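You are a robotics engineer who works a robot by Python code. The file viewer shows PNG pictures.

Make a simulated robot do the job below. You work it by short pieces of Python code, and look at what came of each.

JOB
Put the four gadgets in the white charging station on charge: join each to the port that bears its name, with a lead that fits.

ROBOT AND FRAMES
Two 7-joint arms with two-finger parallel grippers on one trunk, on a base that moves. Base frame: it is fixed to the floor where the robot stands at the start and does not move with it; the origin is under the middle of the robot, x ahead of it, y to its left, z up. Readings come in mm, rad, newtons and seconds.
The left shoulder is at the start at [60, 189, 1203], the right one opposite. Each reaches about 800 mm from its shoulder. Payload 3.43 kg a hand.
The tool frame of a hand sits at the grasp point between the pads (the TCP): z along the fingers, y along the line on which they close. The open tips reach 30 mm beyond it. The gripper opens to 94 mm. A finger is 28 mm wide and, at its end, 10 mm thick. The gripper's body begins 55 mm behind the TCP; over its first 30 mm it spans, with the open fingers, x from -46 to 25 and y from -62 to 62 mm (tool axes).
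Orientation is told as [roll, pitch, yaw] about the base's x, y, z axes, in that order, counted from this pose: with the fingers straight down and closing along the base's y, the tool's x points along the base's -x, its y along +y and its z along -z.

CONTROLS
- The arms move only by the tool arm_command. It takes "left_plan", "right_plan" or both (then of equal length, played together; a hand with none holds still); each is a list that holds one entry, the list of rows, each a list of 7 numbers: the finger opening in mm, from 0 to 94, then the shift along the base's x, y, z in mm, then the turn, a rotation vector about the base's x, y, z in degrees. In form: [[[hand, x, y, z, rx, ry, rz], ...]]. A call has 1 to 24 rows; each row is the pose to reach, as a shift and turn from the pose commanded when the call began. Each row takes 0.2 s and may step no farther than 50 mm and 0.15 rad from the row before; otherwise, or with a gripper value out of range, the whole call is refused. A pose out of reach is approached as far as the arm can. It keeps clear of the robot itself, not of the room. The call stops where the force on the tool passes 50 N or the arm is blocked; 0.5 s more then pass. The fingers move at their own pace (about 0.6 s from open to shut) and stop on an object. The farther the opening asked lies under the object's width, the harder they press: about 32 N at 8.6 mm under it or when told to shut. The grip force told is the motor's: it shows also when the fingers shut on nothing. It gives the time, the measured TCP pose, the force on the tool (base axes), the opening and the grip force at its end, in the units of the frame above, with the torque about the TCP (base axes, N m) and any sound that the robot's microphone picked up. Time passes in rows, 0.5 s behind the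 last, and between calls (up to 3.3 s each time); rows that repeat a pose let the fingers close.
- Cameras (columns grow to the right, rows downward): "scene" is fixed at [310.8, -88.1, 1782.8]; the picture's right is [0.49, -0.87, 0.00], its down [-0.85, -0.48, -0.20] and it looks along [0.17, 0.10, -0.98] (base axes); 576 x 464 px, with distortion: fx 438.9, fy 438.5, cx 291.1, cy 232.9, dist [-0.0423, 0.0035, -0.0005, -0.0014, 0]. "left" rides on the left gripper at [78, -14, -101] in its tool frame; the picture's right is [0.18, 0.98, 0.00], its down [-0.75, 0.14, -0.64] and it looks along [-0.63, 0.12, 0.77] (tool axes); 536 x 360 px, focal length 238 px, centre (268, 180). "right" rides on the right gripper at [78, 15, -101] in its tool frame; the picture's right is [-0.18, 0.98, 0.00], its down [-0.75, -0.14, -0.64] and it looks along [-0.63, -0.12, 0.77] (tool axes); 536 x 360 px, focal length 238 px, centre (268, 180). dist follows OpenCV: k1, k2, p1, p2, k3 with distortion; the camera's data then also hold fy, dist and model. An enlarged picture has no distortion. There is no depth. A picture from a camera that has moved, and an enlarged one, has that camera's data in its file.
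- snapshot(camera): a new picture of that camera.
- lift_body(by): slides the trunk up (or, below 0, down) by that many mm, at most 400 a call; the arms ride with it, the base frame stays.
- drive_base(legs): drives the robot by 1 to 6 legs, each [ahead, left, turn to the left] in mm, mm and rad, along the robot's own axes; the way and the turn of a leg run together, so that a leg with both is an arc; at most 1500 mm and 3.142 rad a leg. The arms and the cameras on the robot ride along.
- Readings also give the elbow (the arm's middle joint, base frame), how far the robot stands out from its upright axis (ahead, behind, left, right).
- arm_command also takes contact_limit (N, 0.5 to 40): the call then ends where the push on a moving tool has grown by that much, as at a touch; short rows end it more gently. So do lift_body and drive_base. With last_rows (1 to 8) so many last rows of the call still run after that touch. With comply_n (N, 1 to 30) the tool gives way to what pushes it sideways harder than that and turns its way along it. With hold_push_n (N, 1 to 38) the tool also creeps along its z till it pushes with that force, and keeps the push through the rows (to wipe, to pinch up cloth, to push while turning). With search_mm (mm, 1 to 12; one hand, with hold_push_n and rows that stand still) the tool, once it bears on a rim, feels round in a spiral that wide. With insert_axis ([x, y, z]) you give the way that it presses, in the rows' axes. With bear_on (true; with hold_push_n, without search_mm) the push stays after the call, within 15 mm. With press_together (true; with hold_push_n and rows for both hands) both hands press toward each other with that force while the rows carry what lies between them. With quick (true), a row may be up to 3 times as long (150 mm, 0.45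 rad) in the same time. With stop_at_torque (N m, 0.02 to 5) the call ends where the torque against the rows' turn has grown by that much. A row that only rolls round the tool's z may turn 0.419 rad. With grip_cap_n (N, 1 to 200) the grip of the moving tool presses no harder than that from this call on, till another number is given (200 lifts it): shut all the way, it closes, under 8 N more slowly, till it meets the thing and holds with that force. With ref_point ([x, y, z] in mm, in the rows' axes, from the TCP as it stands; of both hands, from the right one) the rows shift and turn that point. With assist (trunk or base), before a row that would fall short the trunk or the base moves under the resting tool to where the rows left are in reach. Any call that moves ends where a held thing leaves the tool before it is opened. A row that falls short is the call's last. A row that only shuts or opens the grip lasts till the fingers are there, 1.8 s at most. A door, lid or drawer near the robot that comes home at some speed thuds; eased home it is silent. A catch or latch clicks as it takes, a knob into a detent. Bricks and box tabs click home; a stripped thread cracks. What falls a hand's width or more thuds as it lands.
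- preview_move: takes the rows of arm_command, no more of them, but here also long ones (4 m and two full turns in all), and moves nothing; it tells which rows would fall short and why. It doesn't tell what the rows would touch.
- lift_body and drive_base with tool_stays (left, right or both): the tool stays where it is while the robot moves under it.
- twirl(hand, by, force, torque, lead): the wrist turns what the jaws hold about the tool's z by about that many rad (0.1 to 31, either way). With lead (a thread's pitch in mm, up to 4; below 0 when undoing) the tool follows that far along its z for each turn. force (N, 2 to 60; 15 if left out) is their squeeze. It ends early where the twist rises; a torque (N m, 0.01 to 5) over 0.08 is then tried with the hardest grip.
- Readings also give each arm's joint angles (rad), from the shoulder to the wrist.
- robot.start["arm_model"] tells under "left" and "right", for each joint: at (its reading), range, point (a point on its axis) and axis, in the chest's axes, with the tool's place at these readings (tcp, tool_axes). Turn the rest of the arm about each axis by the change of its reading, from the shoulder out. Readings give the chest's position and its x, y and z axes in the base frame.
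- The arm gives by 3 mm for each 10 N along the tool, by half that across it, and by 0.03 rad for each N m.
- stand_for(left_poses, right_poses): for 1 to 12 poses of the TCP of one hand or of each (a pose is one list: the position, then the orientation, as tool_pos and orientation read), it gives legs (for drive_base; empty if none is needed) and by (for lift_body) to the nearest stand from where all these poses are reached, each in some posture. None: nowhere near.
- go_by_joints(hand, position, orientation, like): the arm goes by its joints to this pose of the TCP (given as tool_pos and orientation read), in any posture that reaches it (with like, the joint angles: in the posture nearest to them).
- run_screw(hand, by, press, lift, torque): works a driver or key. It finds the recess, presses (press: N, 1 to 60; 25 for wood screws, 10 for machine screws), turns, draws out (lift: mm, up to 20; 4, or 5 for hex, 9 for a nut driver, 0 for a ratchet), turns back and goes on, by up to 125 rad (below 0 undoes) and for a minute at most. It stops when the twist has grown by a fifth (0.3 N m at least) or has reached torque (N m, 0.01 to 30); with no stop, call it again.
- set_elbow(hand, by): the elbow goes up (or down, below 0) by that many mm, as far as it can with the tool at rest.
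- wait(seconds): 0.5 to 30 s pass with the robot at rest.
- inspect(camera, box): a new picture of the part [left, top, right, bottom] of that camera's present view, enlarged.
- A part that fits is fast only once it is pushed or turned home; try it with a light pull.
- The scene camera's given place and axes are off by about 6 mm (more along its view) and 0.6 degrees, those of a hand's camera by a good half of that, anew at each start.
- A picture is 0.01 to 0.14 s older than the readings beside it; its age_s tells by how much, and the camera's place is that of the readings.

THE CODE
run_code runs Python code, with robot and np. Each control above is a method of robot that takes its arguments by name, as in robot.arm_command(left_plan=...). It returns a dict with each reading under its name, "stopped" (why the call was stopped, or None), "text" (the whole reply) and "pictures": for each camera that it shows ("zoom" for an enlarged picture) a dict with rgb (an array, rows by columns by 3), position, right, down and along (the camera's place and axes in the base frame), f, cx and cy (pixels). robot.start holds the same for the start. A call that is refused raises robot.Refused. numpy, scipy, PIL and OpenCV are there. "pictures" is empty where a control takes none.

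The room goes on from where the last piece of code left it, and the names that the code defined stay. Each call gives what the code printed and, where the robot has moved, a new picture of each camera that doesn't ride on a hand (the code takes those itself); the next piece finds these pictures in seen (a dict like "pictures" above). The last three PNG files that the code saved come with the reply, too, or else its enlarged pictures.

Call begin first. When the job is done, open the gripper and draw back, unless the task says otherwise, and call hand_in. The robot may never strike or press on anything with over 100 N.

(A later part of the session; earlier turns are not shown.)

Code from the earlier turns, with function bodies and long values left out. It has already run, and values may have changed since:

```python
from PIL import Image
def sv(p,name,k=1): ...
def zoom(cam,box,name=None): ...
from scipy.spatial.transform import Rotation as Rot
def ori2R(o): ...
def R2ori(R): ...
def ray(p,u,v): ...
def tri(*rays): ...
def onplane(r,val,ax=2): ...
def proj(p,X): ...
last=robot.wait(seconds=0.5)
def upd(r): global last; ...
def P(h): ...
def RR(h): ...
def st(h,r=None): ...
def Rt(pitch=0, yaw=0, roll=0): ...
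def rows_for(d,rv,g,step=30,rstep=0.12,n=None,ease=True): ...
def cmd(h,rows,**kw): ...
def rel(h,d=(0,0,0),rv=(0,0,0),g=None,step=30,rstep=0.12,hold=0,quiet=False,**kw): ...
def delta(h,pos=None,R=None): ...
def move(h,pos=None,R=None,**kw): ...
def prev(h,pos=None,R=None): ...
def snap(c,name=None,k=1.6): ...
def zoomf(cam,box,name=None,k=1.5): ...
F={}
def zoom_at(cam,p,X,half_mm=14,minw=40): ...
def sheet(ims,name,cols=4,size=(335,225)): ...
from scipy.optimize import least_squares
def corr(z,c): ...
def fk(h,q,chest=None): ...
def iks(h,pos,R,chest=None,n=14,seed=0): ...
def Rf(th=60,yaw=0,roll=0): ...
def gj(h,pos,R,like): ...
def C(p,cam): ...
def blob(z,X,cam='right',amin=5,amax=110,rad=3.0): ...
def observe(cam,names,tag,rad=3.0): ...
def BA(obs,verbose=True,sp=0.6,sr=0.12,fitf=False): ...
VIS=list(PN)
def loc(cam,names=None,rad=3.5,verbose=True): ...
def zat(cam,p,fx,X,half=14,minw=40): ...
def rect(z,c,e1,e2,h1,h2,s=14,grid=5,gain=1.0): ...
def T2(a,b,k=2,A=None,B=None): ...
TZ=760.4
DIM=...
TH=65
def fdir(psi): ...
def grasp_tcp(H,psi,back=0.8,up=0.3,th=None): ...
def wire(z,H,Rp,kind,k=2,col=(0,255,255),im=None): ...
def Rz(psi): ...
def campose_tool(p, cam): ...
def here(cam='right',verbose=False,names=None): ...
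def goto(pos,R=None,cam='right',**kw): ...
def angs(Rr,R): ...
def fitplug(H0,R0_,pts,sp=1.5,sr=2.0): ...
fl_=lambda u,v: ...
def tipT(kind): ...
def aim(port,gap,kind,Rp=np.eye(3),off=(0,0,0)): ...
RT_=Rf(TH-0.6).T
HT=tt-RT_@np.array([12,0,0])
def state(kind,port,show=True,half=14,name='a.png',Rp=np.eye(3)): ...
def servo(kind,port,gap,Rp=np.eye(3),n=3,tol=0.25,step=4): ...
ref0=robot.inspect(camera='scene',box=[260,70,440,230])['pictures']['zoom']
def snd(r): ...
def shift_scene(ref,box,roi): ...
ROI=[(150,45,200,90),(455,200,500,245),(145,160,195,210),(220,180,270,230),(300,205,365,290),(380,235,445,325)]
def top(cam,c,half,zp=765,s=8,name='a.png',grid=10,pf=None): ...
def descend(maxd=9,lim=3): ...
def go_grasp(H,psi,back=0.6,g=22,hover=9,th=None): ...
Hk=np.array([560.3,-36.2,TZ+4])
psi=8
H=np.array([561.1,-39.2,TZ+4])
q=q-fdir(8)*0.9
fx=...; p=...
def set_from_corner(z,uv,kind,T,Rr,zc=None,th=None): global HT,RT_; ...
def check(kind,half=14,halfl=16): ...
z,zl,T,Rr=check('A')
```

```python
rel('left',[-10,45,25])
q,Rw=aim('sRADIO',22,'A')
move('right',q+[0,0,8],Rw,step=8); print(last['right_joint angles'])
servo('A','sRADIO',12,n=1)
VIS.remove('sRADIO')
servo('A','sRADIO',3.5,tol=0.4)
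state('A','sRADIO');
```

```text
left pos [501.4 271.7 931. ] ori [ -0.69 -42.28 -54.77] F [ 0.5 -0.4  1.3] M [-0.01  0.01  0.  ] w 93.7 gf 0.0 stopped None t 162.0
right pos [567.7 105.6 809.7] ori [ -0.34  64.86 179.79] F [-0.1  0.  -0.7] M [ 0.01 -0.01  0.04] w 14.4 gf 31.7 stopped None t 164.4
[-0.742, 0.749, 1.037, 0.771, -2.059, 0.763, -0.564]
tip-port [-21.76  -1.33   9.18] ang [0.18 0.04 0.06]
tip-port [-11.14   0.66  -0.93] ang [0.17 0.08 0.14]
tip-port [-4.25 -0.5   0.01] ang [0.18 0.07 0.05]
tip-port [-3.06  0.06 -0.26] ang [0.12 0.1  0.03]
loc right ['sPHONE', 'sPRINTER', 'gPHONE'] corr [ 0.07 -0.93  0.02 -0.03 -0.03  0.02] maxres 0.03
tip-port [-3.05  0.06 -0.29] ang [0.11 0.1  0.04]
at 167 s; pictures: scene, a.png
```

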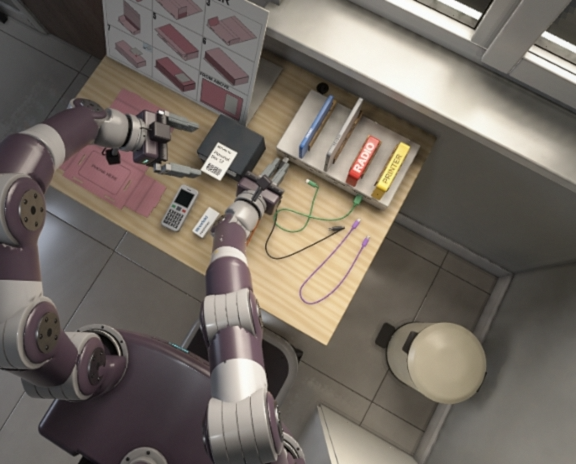

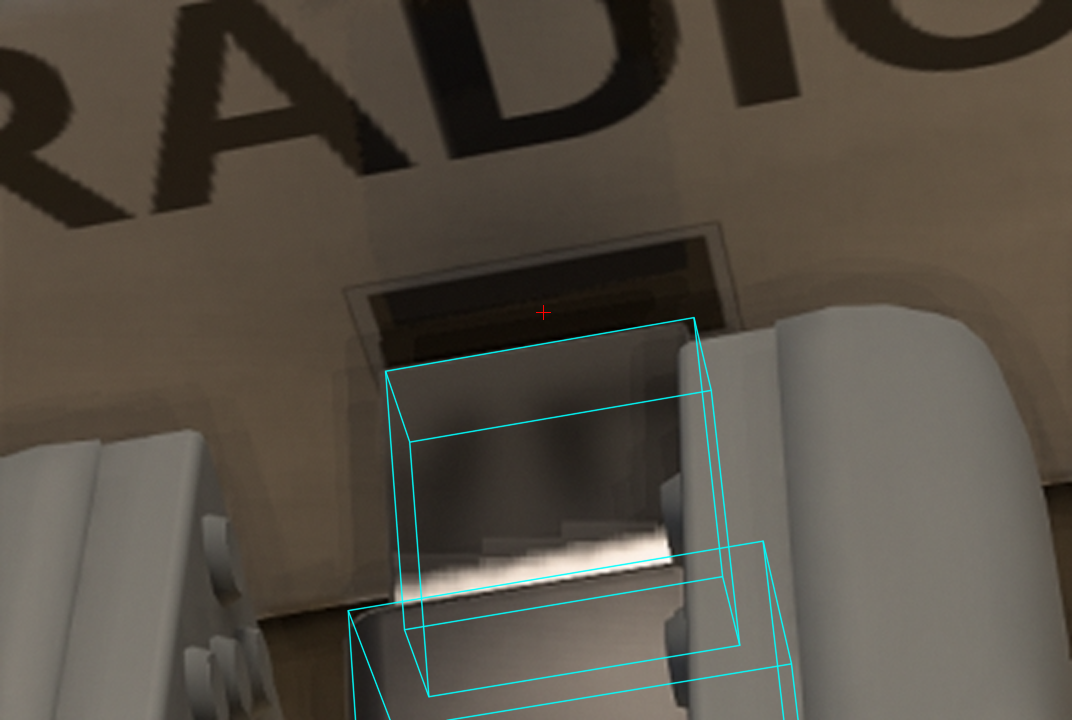

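```python
r=rel('right',[9,0,0],step=0.6,contact_limit=5,hold=2); snd(r)
e,_=state('A','sRADIO',show=False)
if e[0]>2:
    r=rel('right',[11,0,0.4],step=0.6,contact_limit=16,hold=2); snd(r)
    e,_=state('A','sRADIO',show=False)
    for i in range(4):
        if r['stopped'] or e[0]>12.2 or r['right_wrist_force'][0]<-19: break
        r=rel('right',[1.5,0,0],step=0.5,hold=2); snd(r)
        e,_=state('A','sRADIO',show=False)
state('A','sRADIO'); print(shift_scene(ref0,[260,70,440,230],ROI))
```

```text
right pos [592.7 105.9 800.6] ori [ -0.34  64.8  179.74] F [-1.4 -1.  -0.4] M [ 0.01  0.02 -0.04] w 14.4 gf 31.9 stopped stopped in row 16 (right hand): the force on the tool changed by as much as was asked; the commanded pose now lies on the row's line, as far along as the tool got t 170.4
tip-port [ 3.63 -0.12  0.07] ang [0.14 0.08 0.01]
right pos [599.2 105.5 800.7] ori [   0.17   64.46 -179.79] F [-10.63  -1.36  -0.1 ] M [-0.03  0.18 -0.06] w 14.3 gf 32.3 stopped None t 174.7
['heard: snap']
tip-port [10.68 -0.49 -0.63] ang [-0.04  0.51 -0.01]
right pos [601.7 107.8 799.1] ori [   0.17   64.46 -179.79] F [-10.8   -2.44   1.32] M [-0.02  0.18 -0.02] w 14.3 gf 31.9 stopped None t 175.8
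tip-port [11.49 -0.39 -0.4 ] ang [-0.02  0.45  0.  ]
right pos [601.1 106.1 799.4] ori [   0.17   64.29 -179.74] F [-13.64  -1.51   1.33] M [-0.04  0.2  -0.02] w 14.3 gf 32.0 stopped None t 176.9
tip-port [12.27 -0.54 -0.65] ang [-0.04  0.65  0.12]
loc right ['sPHONE', 'sPRINTER', 'gPHONE'] corr [-0.83 -0.99  0.49 -0.04 -0.01 -0.03] maxres 0.03
tip-port [12.27 -0.54 -0.65] ang [-0.04  0.65  0.12]
[(0, 0, 1.0), (0, 0, 1.0), (0, 0, 1.0), (0, 0, 1.0), (0, 0, 1.0), (0, 0, 1.0)]
at 177 s; pictures: scene, a.png
```

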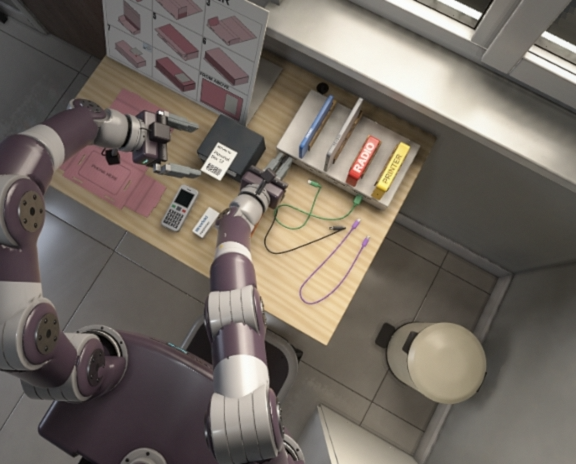

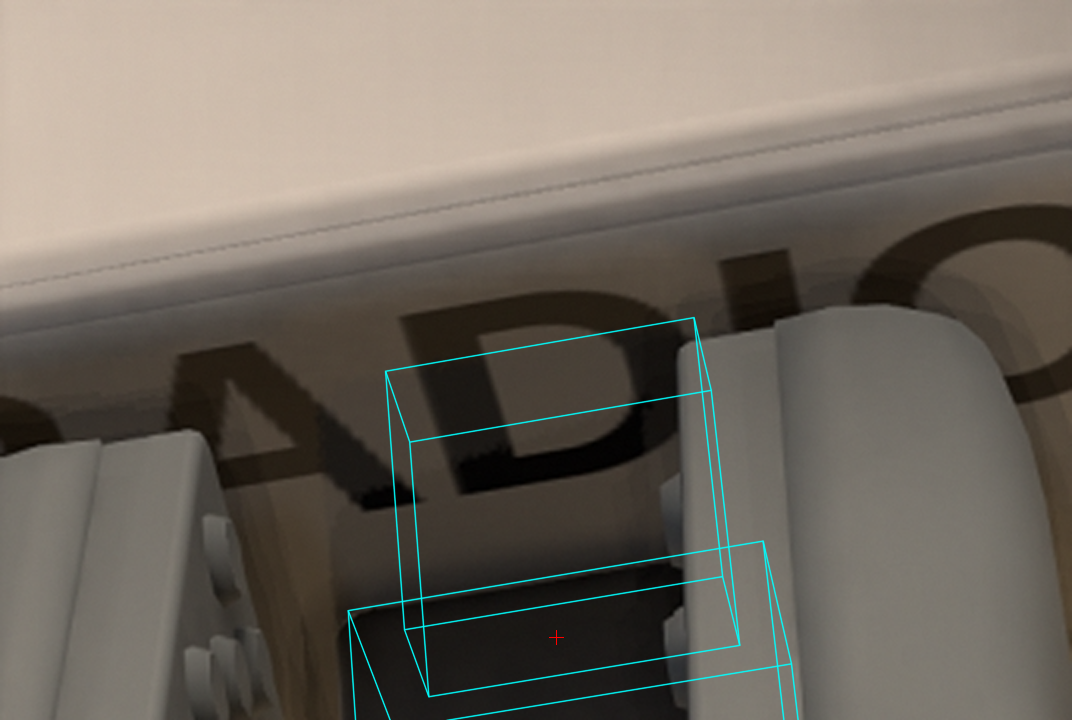

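```python
r=rel('right',[-5,0,0.3],step=1,hold=2); snd(r)
r=rel('right',g=28,hold=3); snd(r)
rel('right',[-12,0,14],step=5)
rel('right',[-25,0,30],step=12)
p,fx,T,Rr=here(verbose=True)
z=zat('right',p,fx,F['sRADIO']-[12,0,0],22); Image.fromarray(wire(z,F['sRADIO'],np.eye(3),'A')).save('a.png')
move('right',[520,-60,930],Rf(TH,-10),g=94)
move('right',[520,-280,930],Rf(TH,-35))
zoomf('scene',[210,150,390,320],'b.png',1.8);
```

```text
right pos [601.1 106.2 799.2] ori [ -0.06  64.57 179.91] F [-1.96 -1.42 -1.17] M [-0.03  0.15 -0.04] w 14.3 gf 31.7 stopped None t 178.6
right pos [601.7 106.5 801.5] ori [   0.06   64.4  -179.97] F [-0.41 -0.54 -0.2 ] M [ 0.02 -0.04  0.03] w 28.2 gf 0.0 stopped None t 179.8
right pos [588.7 106.8 814.3] ori [  -0.06   64.4  -180.02] F [0.4 0.4 0.5] M [-0.01  0.   -0.01] w 28.2 gf 0.0 stopped None t 181.1
right pos [565.2 106.1 844.6] ori [  -0.06   64.4  -179.97] F [ 0.3 -0.4 -0.6] M [ 0.   -0.01  0.  ] w 28.2 gf 0.0 stopped None t 182.3
loc right ['sPHONE', 'sPRINTER', 'gRADIO', 'gPHONE', 'gREADER'] corr [-0.69 -0.29  0.52  0.02 -0.01  0.03] maxres 0.03
right pos [518.4 -58.5 931.4] ori [ -0.29  65.15 169.71] F [-0.1 -0.9 -1.1] M [ 0.02 -0.05  0.02] w 93.3 gf 0.0 stopped None t 184.1
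right pos [ 521.4 -282.2  929.5] ori [  0.06  64.92 144.96] F [-0.7 -0.1  0.2] M [ 0.01 -0.02 -0.03] w 93.3 gf 0.0 stopped None t 186.1
at 186 s; pictures: scene, a.png, b.png
```

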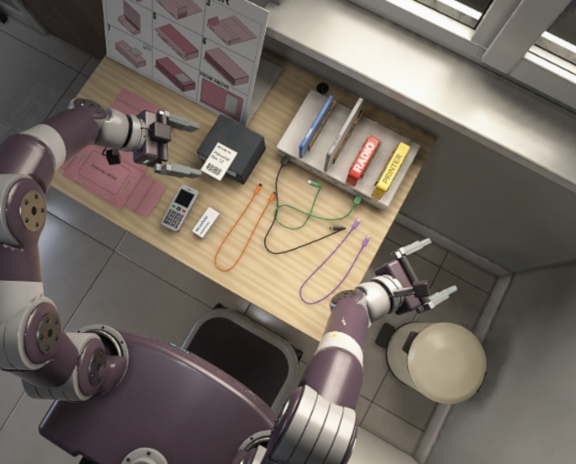

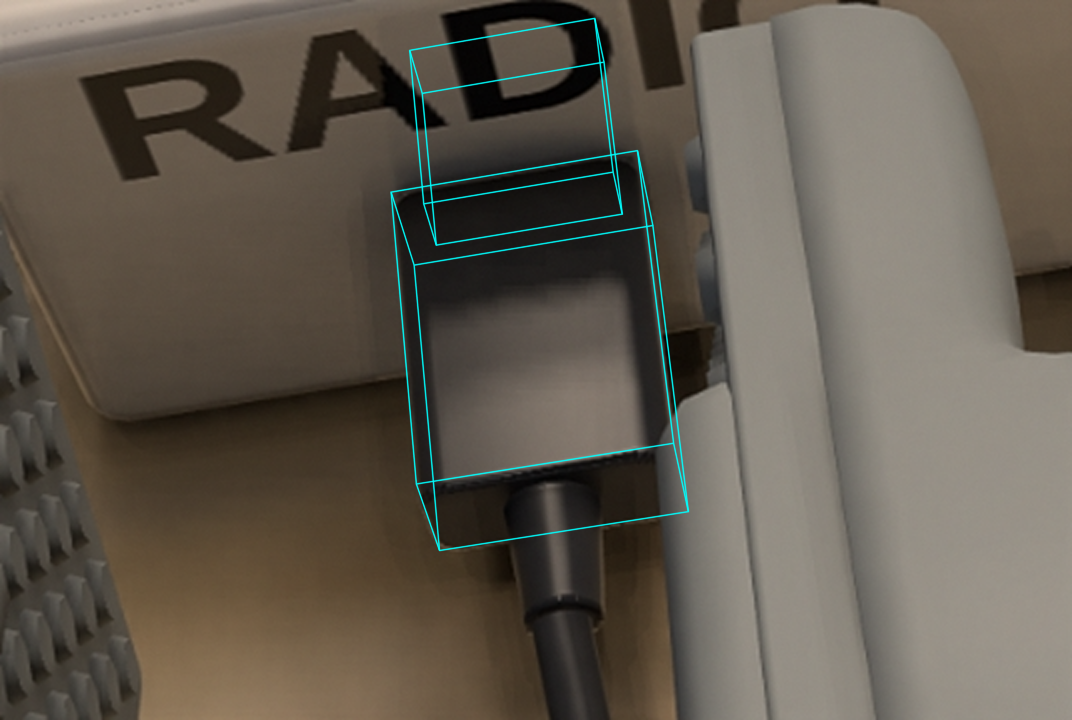

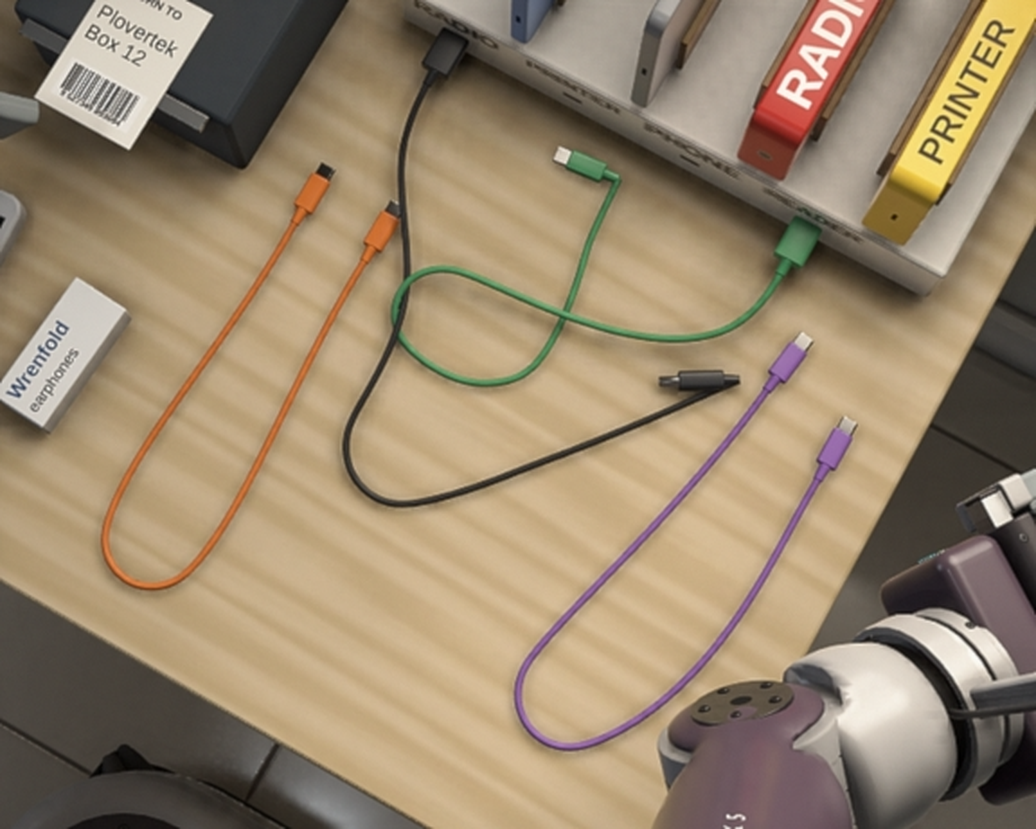

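```python
move('right',[510,-60,920],Rf(TH,-10))
move('right',[495,85,850],Rf(58,0))
snap('right','b.png')
top('right',[530,90],45,s=8); print(last['right_joint angles'])
```

```text
right pos [508.8 -57.9 919.5] ori [  0.46  65.43 170.28] F [-0.1  0.5  0.4] M [0.01 0.04 0.02] w 93.3 gf 0.0 stopped None t 188.2
right pos [495.2  84.4 850.5] ori [ -0.52  57.98 179.85] F [ 0.2 -0.8 -0.4] M [ 0.01  0.   -0.02] w 93.3 gf 0.1 stopped None t 190.0
[-0.805, 0.349, 1.157, 1.129, -1.977, 0.721, -0.545]
at 190 s; pictures: scene, b.png, a.png
```

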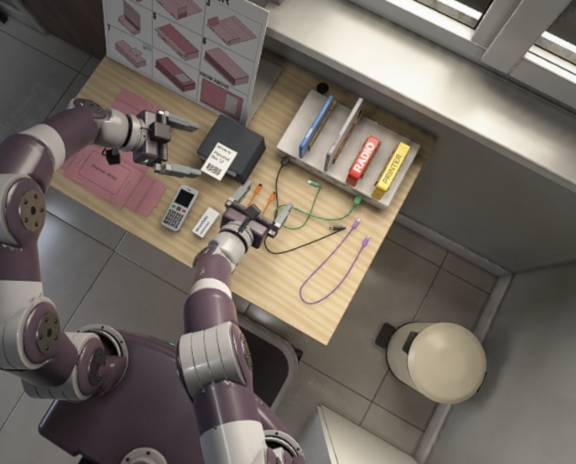

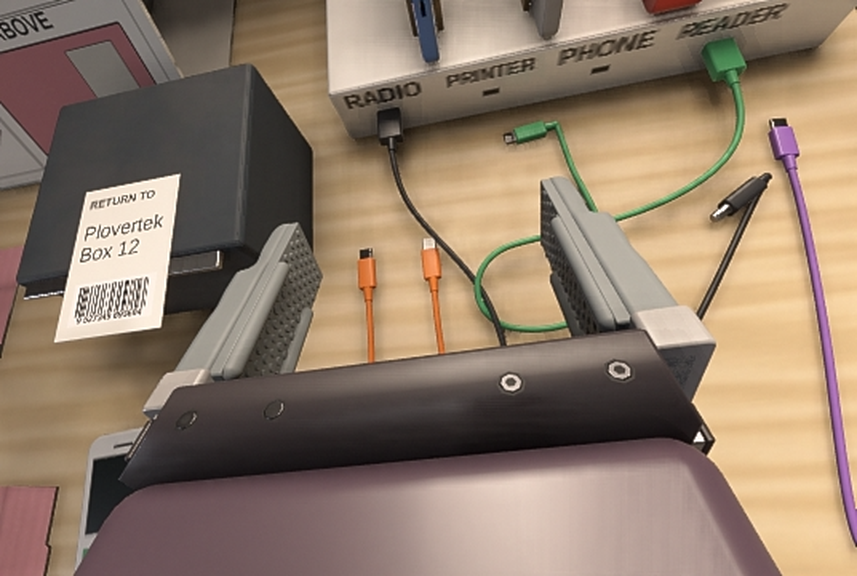

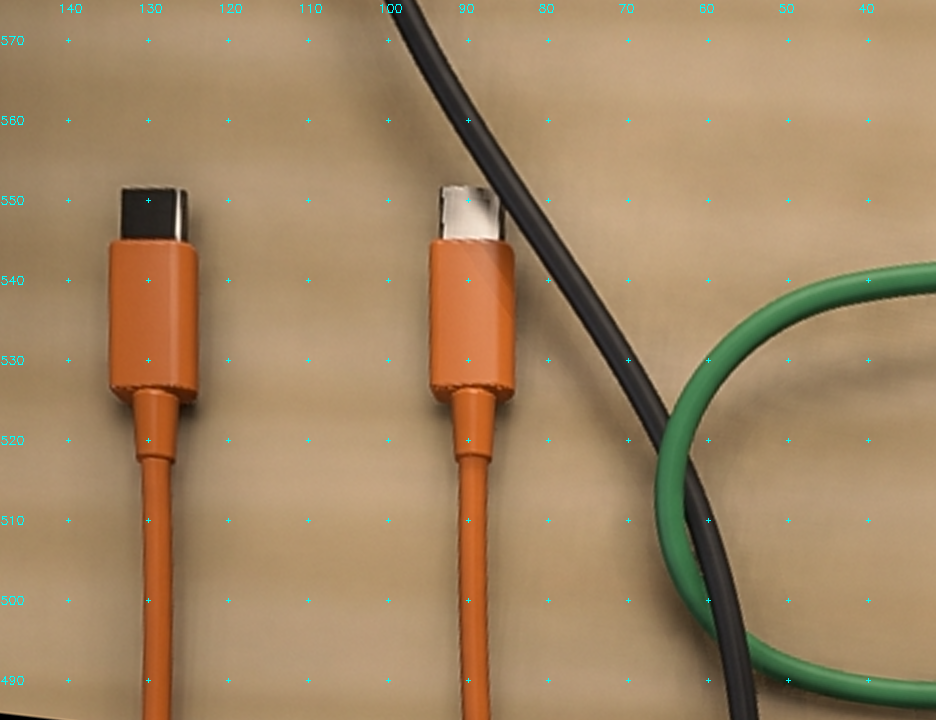

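```python
H=np.array([544.9,89.5,TZ+2.9]); psi=0.0
qq=grasp_tcp(H,psi,back=0.6)
q=go_grasp(H+[-15,1.3,0],psi,back=0.6,g=18,hover=8)
p,fx,T,Rr=here(); d=q-T; rel('right',[d[0],d[1],-3],step=1.5)
descend(8)
p,fx,T,Rr=here(verbose=True); print(T-q)
z=zat('right',p,fx,H-[8,0,0],24); Image.fromarray(wire(z,H,Rz(psi),'C')).save('a.png')
```

```text
right pos [496.9  90.5 812. ] ori [  0.23  64.69 179.91] F [-0.3  0.7  0.1] M [0.01 0.   0.  ] w 17.7 gf 0.1 stopped None t 191.1
hover err [0.6  0.1  6.97] [ 0.12 -0.15  0.08] [-0.843, 0.599, 1.213, 0.925, -2.096, 0.897, -0.38]
right pos [494.9  91.5 790.7] ori [ -0.29  65.09 179.91] F [ 0.2  0.2 -0.7] M [-0.01 -0.01  0.02] w 17.7 gf 0.1 stopped None t 193.0
right pos [494.8  91.8 786.7] ori [  -0.06   65.09 -179.91] F [ 0.9 -1.   0.7] M [0. 0. 0.] w 17.7 gf 0.1 stopped stopped in row 12 (right hand): the force on the tool changed by as much as was asked; the commanded pose now lies on the row's line, as far along as the tool got t 196.0
loc right ['sPRINTER'] corr [-0.41 -0.3  -0.76  0.01  0.04 -0.03] maxres 0.01
[-0.45 -0.3  -0.16]
at 196 s; pictures: scene, a.png
```

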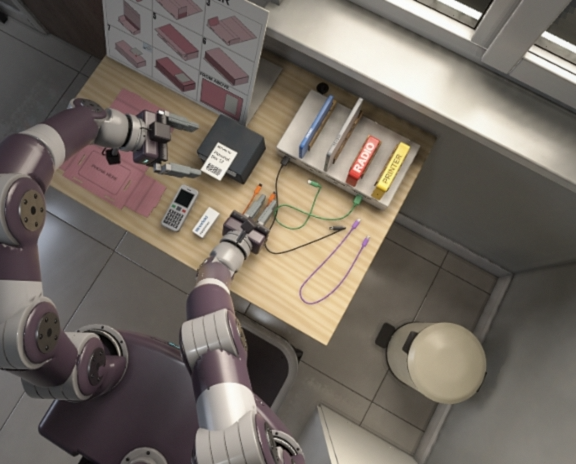

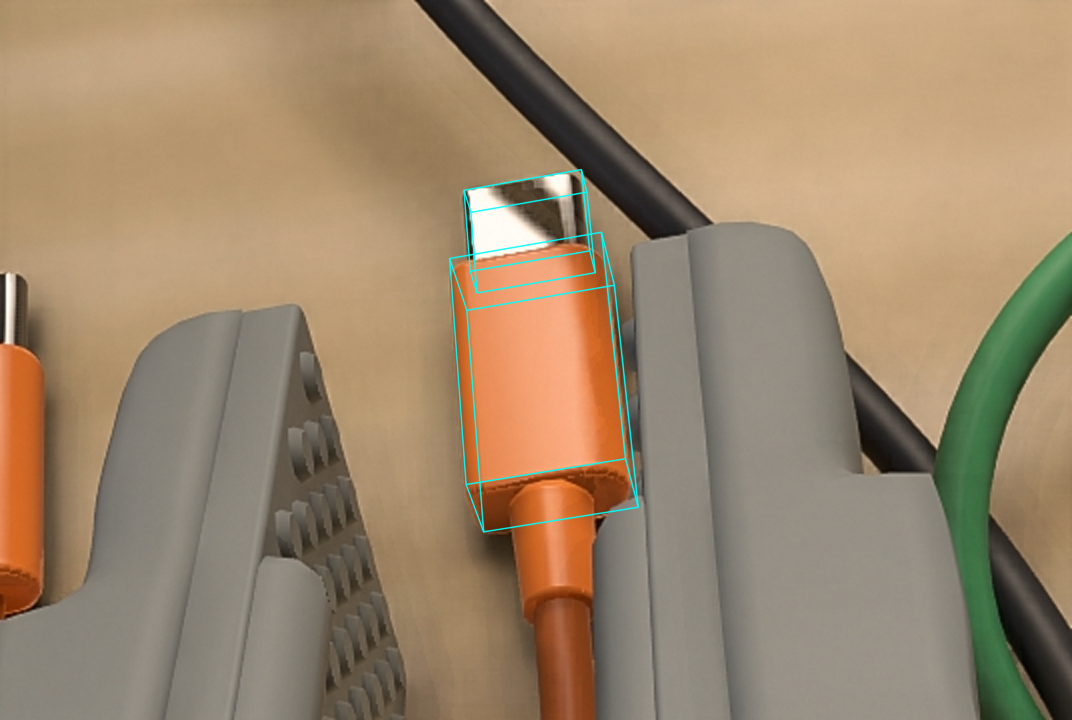

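```python
rel('right',[0,0,0.6])
rel('right',[15,-0.7,0],step=1.5,hold=1)
p,fx,T,Rr=here(verbose=True); print(T-qq)
z=zat('right',p,fx,H-[8,0,0],24); Image.fromarray(wire(z,H,Rz(psi),'C')).save('a.png')
```

```text
right pos [494.8  91.8 786.7] ori [  -0.11   65.09 -180.02] F [-0.1 -0.3  0.5] M [ 0.   -0.01  0.04] w 17.7 gf 0.4 stopped None t 196.3
right pos [508.9  91.2 786.1] ori [ -0.17  65.03 179.97] F [-0.5  0.4  0.8] M [-0.02  0.03 -0.02] w 17.7 gf 0.1 stopped None t 198.8
loc right ['sPRINTER'] corr [ 0.13 -1.09  0.41 -0.01 -0.02 -0.04] maxres 0.01
[-1.11  0.34 -0.37]
at 199 s; pictures: scene, a.png
```

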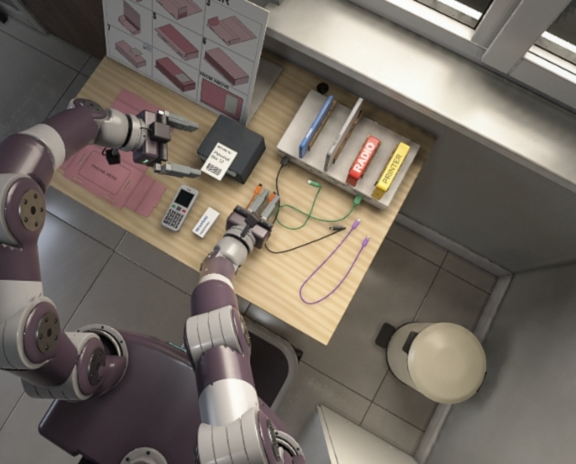

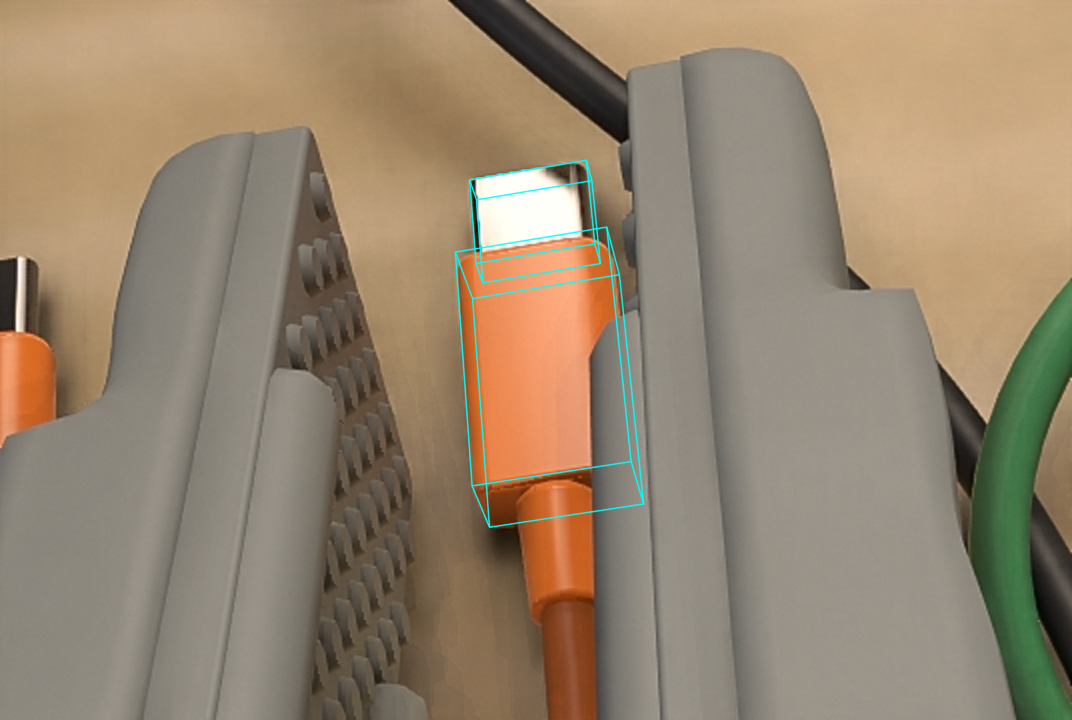

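```python
rel('right',[1.0,0,0.1],hold=1)
rel('right',g=0,hold=4)
p,fx,T,Rr=here(verbose=True); print(T-qq)
z=zat('right',p,fx,H,10); Image.fromarray(wire(z,H,Rz(psi),'C')).save('a.png')
```

```text
right pos [510.   91.1 785.7] ori [ -0.17  65.03 179.85] F [-0.3 -0.5 -0.1] M [0.01 0.   0.  ] w 17.7 gf 0.1 stopped None t 199.3
right pos [509.9  91.4 785.7] ori [  -0.17   64.97 -179.91] F [-0.16  0.16 -0.07] M [0.03 0.02 0.02] w 9.1 gf 32.3 stopped None t 200.7
loc right ['sPHONE', 'sPRINTER'] corr [-0.43  0.29  1.12 -0.04 -0.04 -0.02] maxres 0.04
[0.11 0.66 0.78]
at 201 s; pictures: scene, a.png
```

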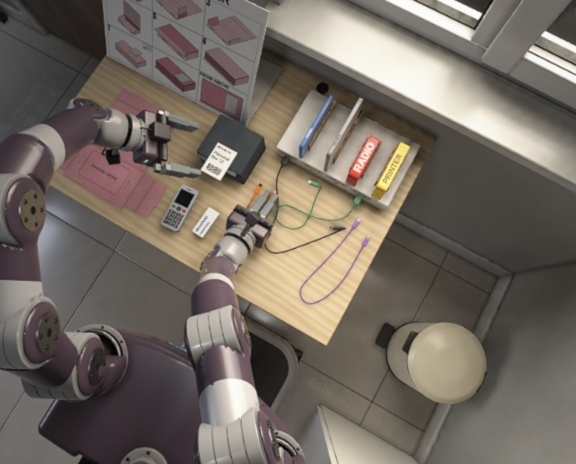

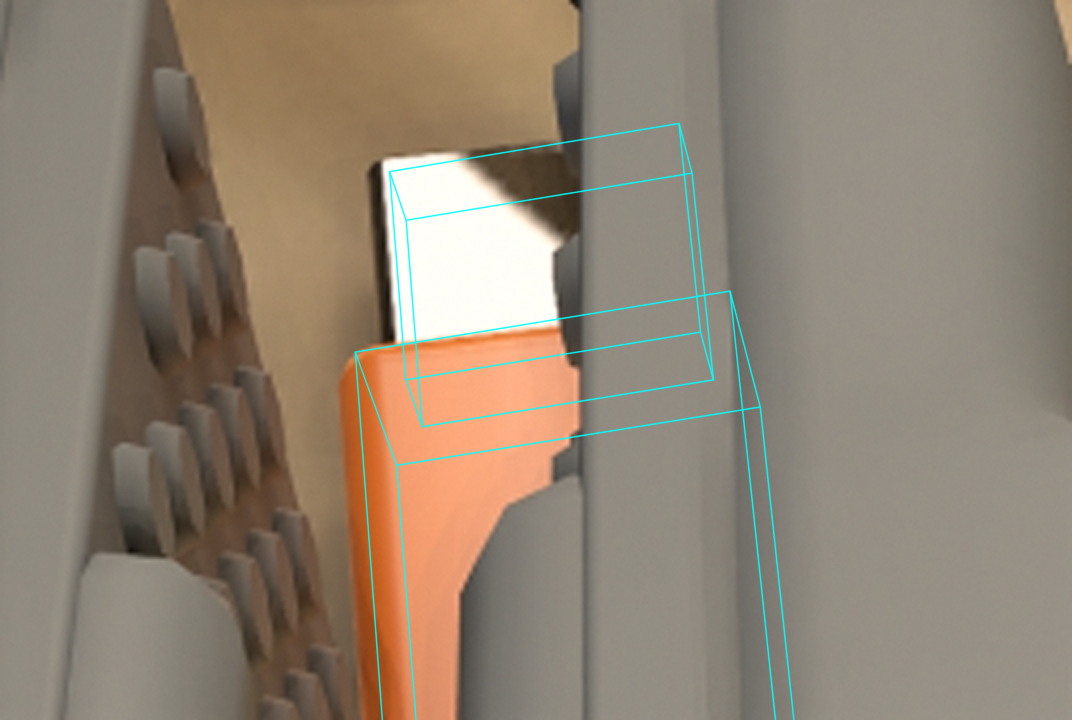

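```python
set_from_corner(z,(370,161),'C',T,Rr)
rel('right',[-3,0,10],step=3)
rel('right',[0,-10,22],step=6)
rel('right',[45,-42,0],step=8)
move('left',[525,205,895],Rt(45,-60))
z,zl,T,Rr=check('C',9,10)
```

```text
HT [-6.93  0.18 40.82]
right pos [506.5  91.6 795.2] ori [  -0.29   64.97 -180.02] F [-0.1 -0.4 -0.1] M [ 0.01 -0.01  0.  ] w 9.1 gf 32.3 stopped None t 201.8
right pos [508.1  82.6 817.5] ori [  -0.17   64.97 -179.91] F [ 1.1  0.7 -0.2] M [0.   0.   0.03] w 9.1 gf 32.1 stopped None t 203.3
right pos [554.7  38.9 819. ] ori [  -0.17   64.97 -179.91] F [ 0.  -0.1 -0.8] M [-0.02 -0.01 -0.02] w 9.1 gf 32.0 stopped None t 205.2
left pos [525.6 205.2 894.3] ori [ -0.11 -45.09 -59.99] F [-1.1 -0.3  0.1] M [0.01 0.01 0.  ] w 93.7 gf 0.1 stopped None t 206.4
loc right ['sPHONE', 'sPRINTER', 'gRADIO', 'gPHONE'] corr [-0.26 -1.76  0.86 -0.01 -0.   -0.03] maxres 0.03
loc left ['sPHONE', 'sPRINTER', 'gPRINTER', 'gRADIO', 'gPHONE', 'gREADER'] corr [ 1.25 -1.06  0.41  0.12 -0.02 -0.14] maxres 0.09
at 206 s; pictures: scene, a.png, b.png
```

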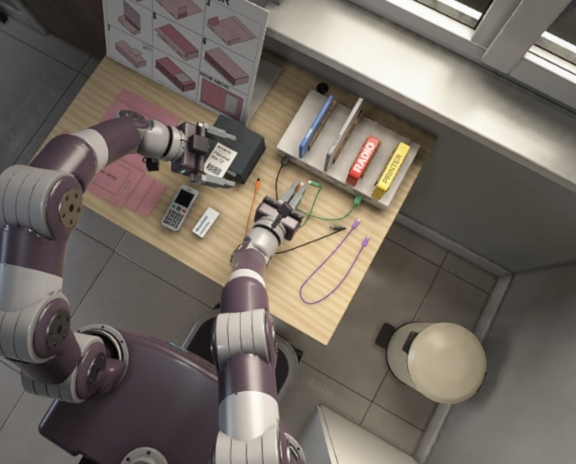

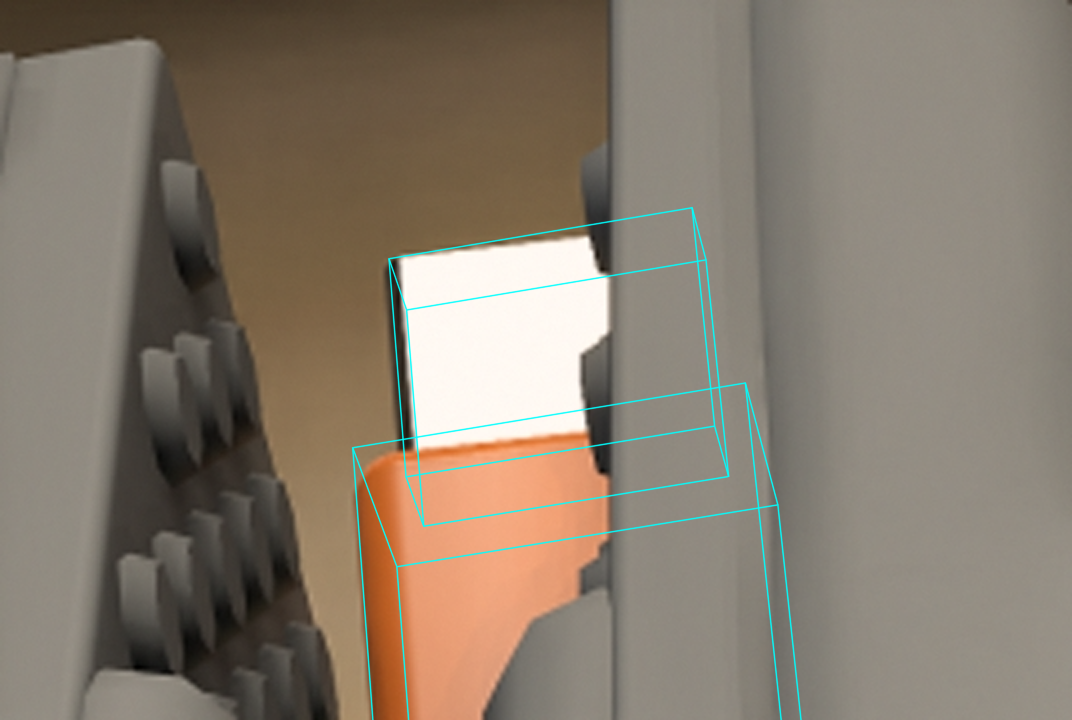

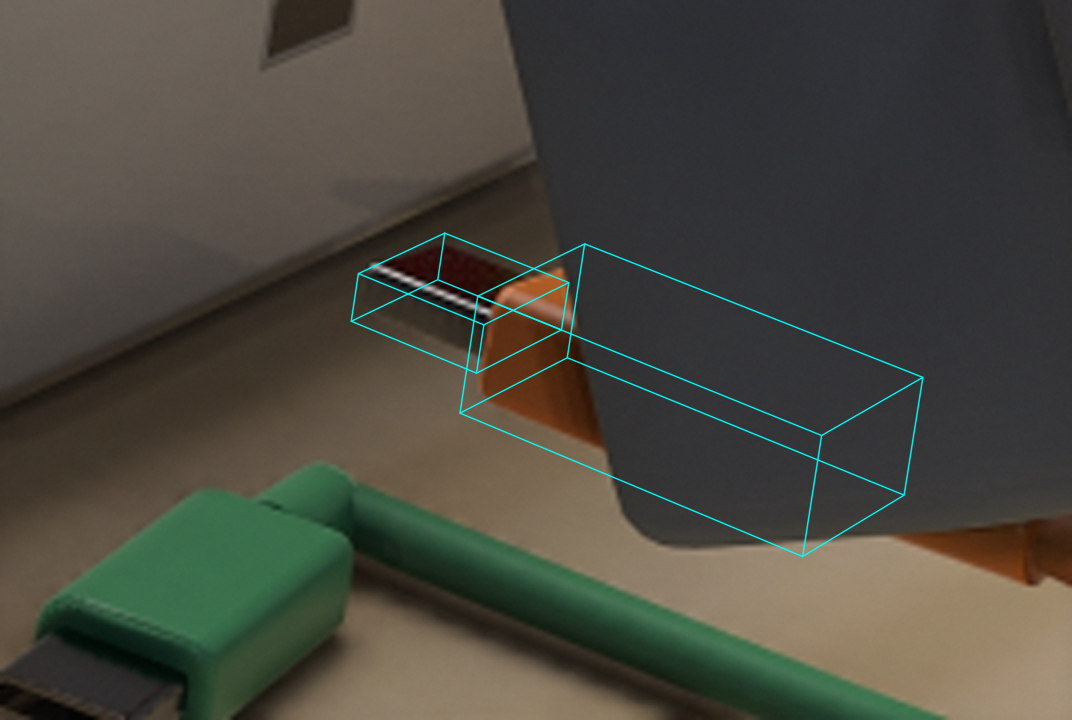

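```python
R1=Rot.from_euler('x',5.5,degrees=True).as_matrix()@Rr@RT_
Hn,Rn=fitplug(T+Rr@HT,R1,[(z,(7,3.7,1.15),(399,258)),(zl,(7,3.7,1.15),fl_(372,264)),(z,(0,4.0,2.8),(398,452)),(zl,(0,4.0,2.8),fl_(508,289))],sr=0.7)
HT=Rr.T@(Hn-T); RT_=Rr.T@Rn; print(HT,angs(Rn,np.eye(3)))
Image.fromarray(np.vstack([wire(z,Hn,Rn,'C')[150:600],wire(zl,Hn,Rn,'C')[::-1,::-1][150:600]])).save('a.png')
p,fx=loc('right')
ims=[]
for y0 in (105,39,-27,-94):
    zz=zat('right',p,fx,[638.1,y0,792],22)
    ims.append(rect(zz,[638.1,y0,793],[0,-1,0],[0,0,1],30,10,s=9,gain=1.5))
Image.fromarray(np.vstack([np.hstack(ims[:2]),np.hstack(ims[2:])])).save('b.png')
```

```text
fit [-0.56  0.19  0.14  0.01 -0.99  0.12] res [-0.01  0.11 -0.13 -0.07  0.04 -0.04  0.18  0.13]
[-7.04 -0.01 40.26] [ 5.54 -1.01  0.3 ]
loc right ['sPHONE', 'sPRINTER', 'gRADIO', 'gPHONE'] corr [-0.26 -1.76  0.85 -0.01 -0.   -0.03] maxres 0.03
at 206 s; pictures: a.png, b.png
```

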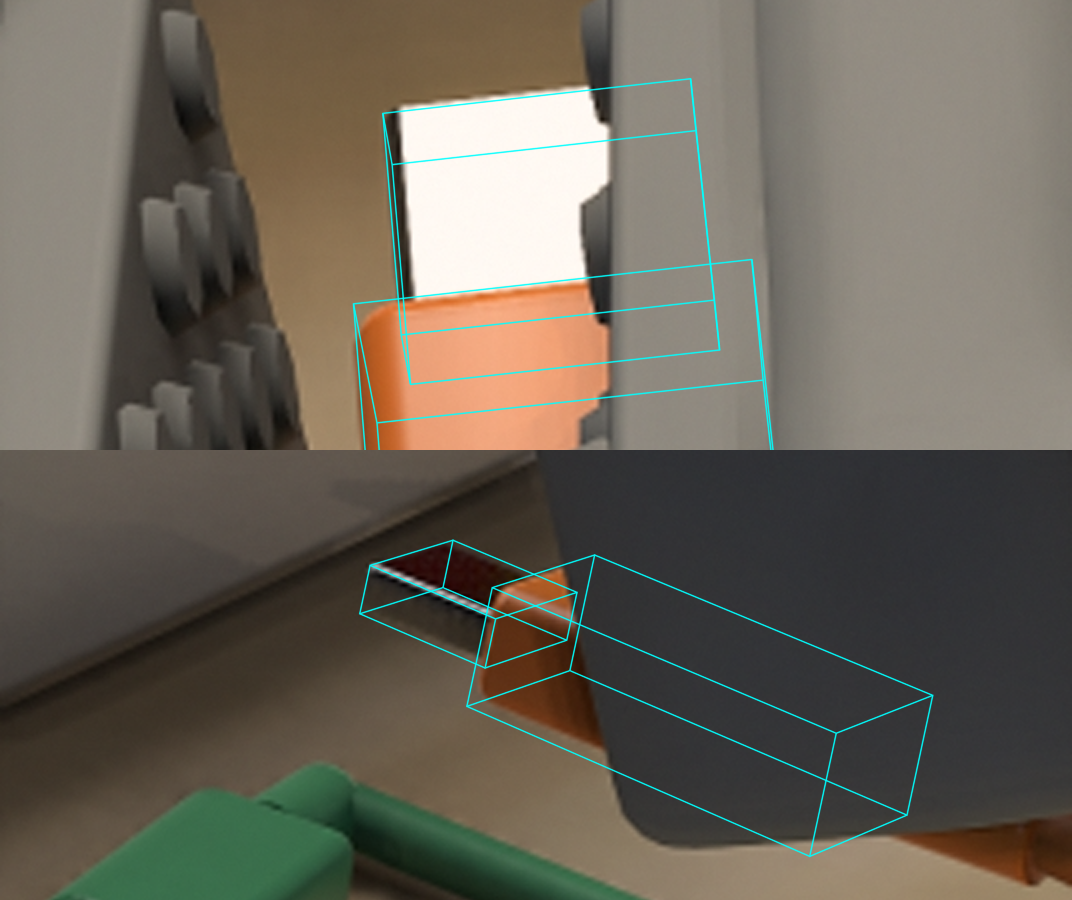

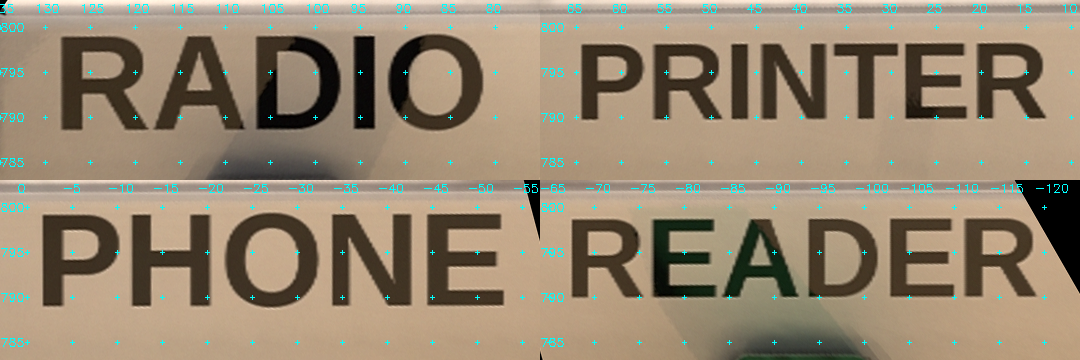

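```python
AREA={'sRADIO':12.6*5.1,'sREADER':12.6*5.1,'gRADIO':34,'sPHONE':33,'sPRINTER':33,'gPHONE':20.5,'gREADER':20.5,'gPRINTER':20.5}
p,fx=loc('right')
for nm,y0 in dict(O1=86.5,D1=102.5,O2=-27.2,D2=-97.5).items():
    X=np.array([638.1+(0.12 if y0<-50 else -0.07 if y0>50 else 0),y0,794.1]); z0=zoom_at('right',p,X); b=blob(z0,X,'right',amin=15,rad=3)
    zc_=fx(z0); o,d=ray(zc_,*(b[1]+.5)); F[nm]=onplane((o,d),X[0],0); AREA[nm]=b[2]/(abs(d[0])/(d@zc_['along'])); print(nm,F[nm],AREA[nm]); VIS.append(nm)
def loc(cam,names=None,rad=3.5,verbose=True):
    p=snap(cam); pc=C(p,cam); ob=[]
    for nm in (VIS if names is None else names):
        z=zoom_at(cam,pc,F[nm])
        if z is None: continue
        zc_=C(z,cam); d=F[nm]-zc_['position']; d/=np.linalg.norm(d)
        A=AREA[nm]*abs(d[0])/(d@zc_['along'])
        b=blob(z,F[nm],cam,amin=A*0.8,amax=A*1.25,rad=rad)
        if b is None: continue
        ob.append((nm,zc_,b[1]+0.5))
    tp=P(cam)
    def app(z,v):
        Rv=Rot.from_rotvec(np.radians(v[3:])).as_matrix(); q=dict(z)
        q['position']=tp+Rv@(z['position']-tp)+v[:3]
        for k in('right','down','along'): q[k]=Rv@z[k]
        return q
    def res(v):
        r=[]
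        for nm,z,uv in ob:
            q=app(z,v); r+=list((proj(q,F[nm])-uv)*((F[nm]-q['position'])@q['along'])/q['f']/0.08)
        return np.r_[r,v[:3]/0.8,v[3:]/0.12]
    while True:
        s=least_squares(res,np.zeros(6),loss='soft_l1')
        if len(ob)<3: break
        e=np.linalg.norm(s.fun[:-6].reshape(-1,2),axis=1)*0.08
        if e.max()<0.2: break
        if verbose: print('outlier',ob[e.argmax()][0],e.max().round(2))
        ob.pop(int(e.argmax()))
    if verbose: print('loc',cam,[o[0] for o in ob],'corr',s.x,'maxres',(np.abs(s.fun[:-6]).max()*0.08).round(2) if ob else None)
    fx=lambda z: app(C(z,cam),s.x)
    return fx(p),fx
loc('right'); loc('left')
q,Rw=aim('sPRINTER',16,'C')
move('right',q+[0,0,3],Rw,step=8); print(last['right_joint angles'])
servo('C','sPRINTER',10,n=1)
VIS.remove('sPRINTER')
servo('C','sPRINTER',3,tol=0.3,n=4)
state('C','sPRINTER',half=10)
pl,fl=loc('left'); p,fx,T,Rr=here(); zl=zat('left',pl,fl,F['sPRINTER']-[5,0,0],12); Image.fromarray(wire(zl,T+Rr@HT,Rr@RT_,'C')[::-1,::-1]).save('b.png')
```

```text
loc right ['sPHONE', 'sPRINTER', 'gRADIO', 'gPHONE'] corr [-0.26 -1.75  0.85 -0.01 -0.   -0.03] maxres 0.03
O1 [638.03  86.58 794.08] 91.45191101162463
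D1 [638.03 102.22 793.93] 86.38336117505129
O2 [638.1  -27.21 794.25] 88.94669131846015
D2 [638.22 -97.43 794.3 ] 59.714014669840196
loc right ['sPHONE', 'sPRINTER', 'gRADIO', 'gPHONE', 'O1', 'D1', 'O2', 'D2'] corr [-0.28 -1.78  0.87 -0.01  0.01 -0.01] maxres 0.02
outlier O2 0.31
outlier D2 0.23
loc left ['sPHONE', 'sPRINTER', 'gPRINTER', 'gRADIO', 'gPHONE', 'gREADER', 'O1'] corr [ 1.25 -1.16  0.37  0.11 -0.01 -0.13] maxres 0.11
right pos [580.7  41.6 804.8] ori [  12.95   63.6  -168.34] F [ 0.1 -0.1 -0.8] M [ 0.03 -0.03  0.  ] w 9.1 gf 32.0 stopped None t 207.5
[-0.62, 0.677, 1.091, 0.866, -2.203, 0.763, -0.56]
tip-port [-16.9   -1.27   1.31] ang [-0.2  -0.04  0.11]
tip-port [-10.12  -0.1    1.45] ang [-0.25 -0.04  0.15]
tip-port [-3.09 -0.53  0.06] ang [-0.21 -0.12  0.14]
tip-port [-2.87  0.07 -0.  ] ang [-0.21 -0.1   0.15]
loc right ['sPHONE', 'gRADIO', 'gPHONE', 'gREADER', 'O1', 'D1', 'O2', 'D2'] corr [-0.07 -0.6   0.39  0.07 -0.02 -0.01] maxres 0.06
tip-port [-2.87  0.07  0.  ] ang [-0.21 -0.09  0.15]
outlier D2 0.21
loc left ['gPRINTER', 'gRADIO', 'gPHONE', 'gREADER', 'O1'] corr [ 0.41 -1.25  0.8   0.07  0.02 -0.06] maxres 0.09
at 210 s; pictures: scene, a.png, b.png
```

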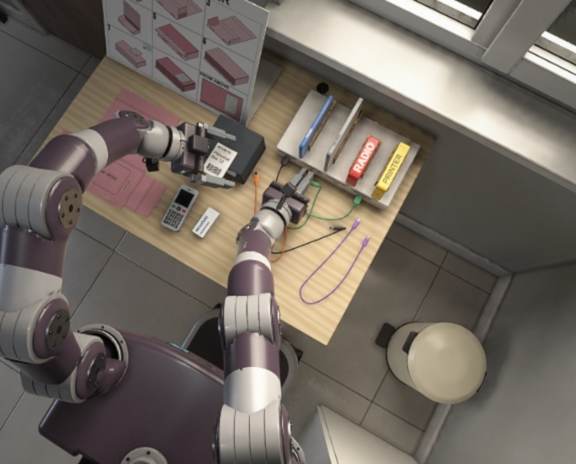

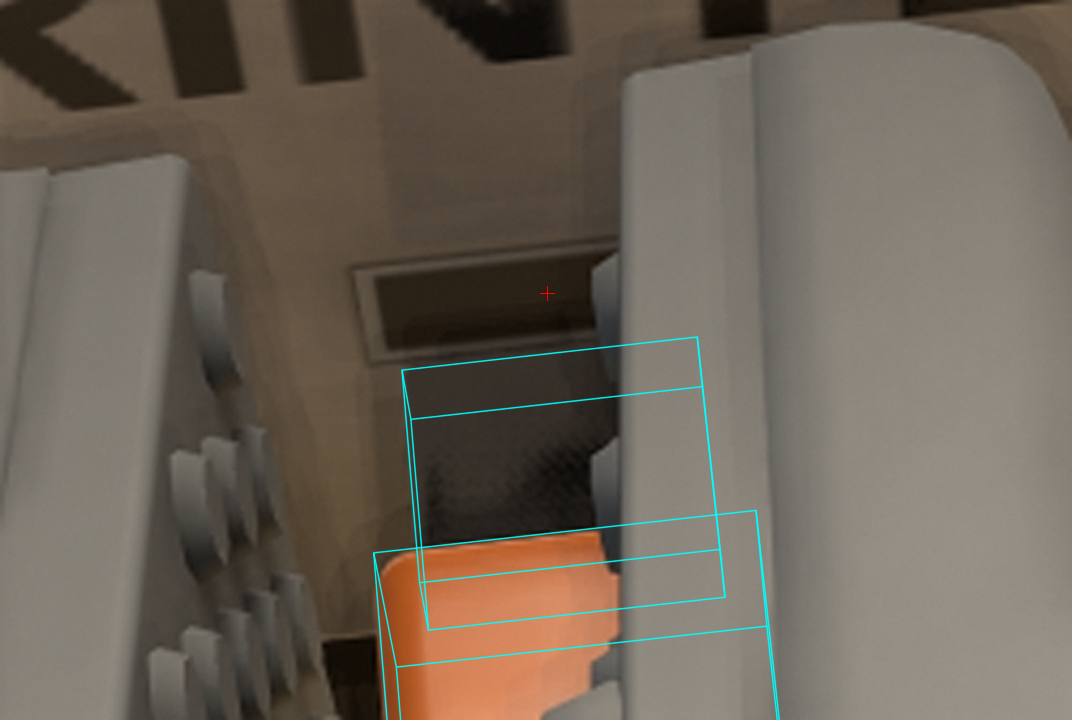

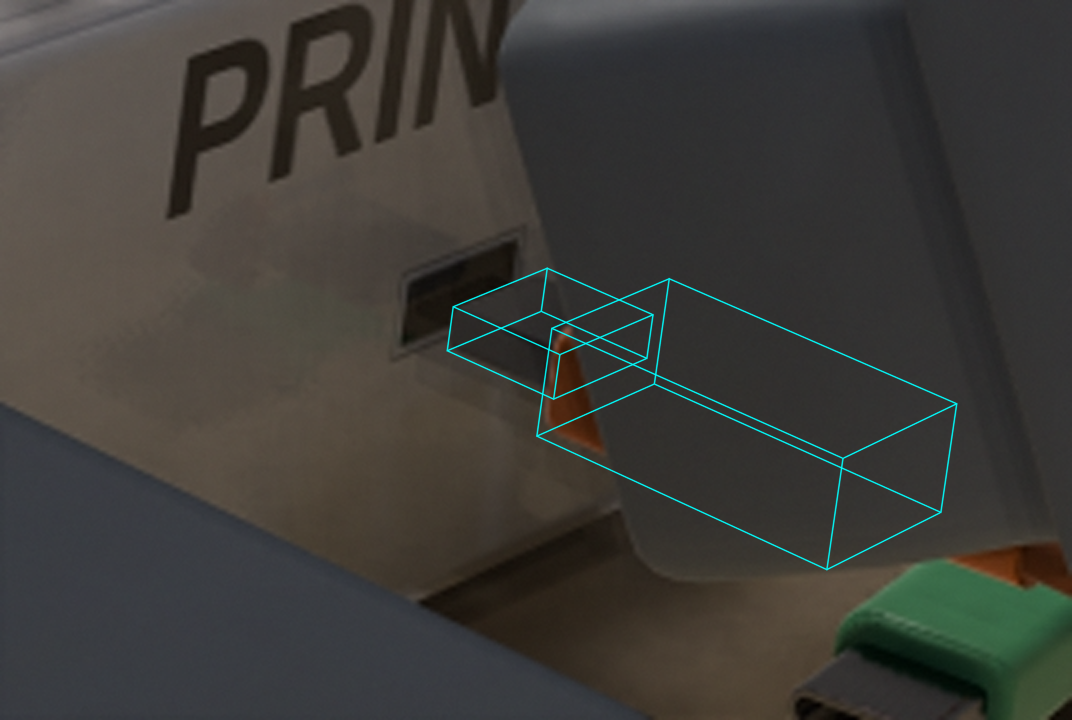

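```python
def push_home(kind,port,Rp=np.eye(3),first=7,fmax=17):
    L=DIM[kind]['l']; heard=False
    r=rel('right',[first,0,0],step=0.5,contact_limit=4,hold=2); snd(r); heard|='snap' in r['text']
    e,_=state(kind,port,show=False,Rp=Rp)
    if e[0]<1.0: return False
    r=rel('right',[min(L-e[0]+1.5,8),0,0],step=0.5,contact_limit=14,hold=2); snd(r); heard|='snap' in r['text']
    e,_=state(kind,port,show=False,Rp=Rp)
    for i in range(5):
        if r['stopped'] or e[0]>L-0.05 or r.get('right_mean force',r['right_wrist_force'])[0]<-fmax: break
        r=rel('right',[1.2,0,0],step=0.4,hold=2); snd(r); heard|='snap' in r['text']
        e,_=state(kind,port,show=False,Rp=Rp)
    return heard
print(push_home('C','sPRINTER'))
state('C','sPRINTER',half=10); print(shift_scene(ref0,[260,70,440,230],ROI))
```

```text
right pos [598.4  43.5 803. ] ori [  12.95   63.6  -168.45] F [-0.1 -1.8 -0.7] M [-0.01  0.03  0.  ] w 9.1 gf 31.9 stopped stopped in row 12 (right hand): the force on the tool changed by as much as was asked; the commanded pose now lies on the row's line, as far along as the tool got t 212.8
tip-port [ 0.81  0.36 -0.03] ang [-0.24 -0.17  0.08]
False
loc right ['sPHONE', 'gRADIO', 'gPHONE', 'gREADER', 'O1', 'D1', 'O2', 'D2'] corr [-0.06 -0.8   0.58 -0.11  0.02  0.06] maxres 0.07
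tip-port [ 0.81  0.36 -0.03] ang [-0.24 -0.17  0.08]
[(0, 0, 1.0), (0, 0, 1.0), (0, 0, 1.0), (0, 0, 1.0), (0, 0, 1.0), (0, 0, 1.0)]
at 213 s; pictures: scene, a.png
```

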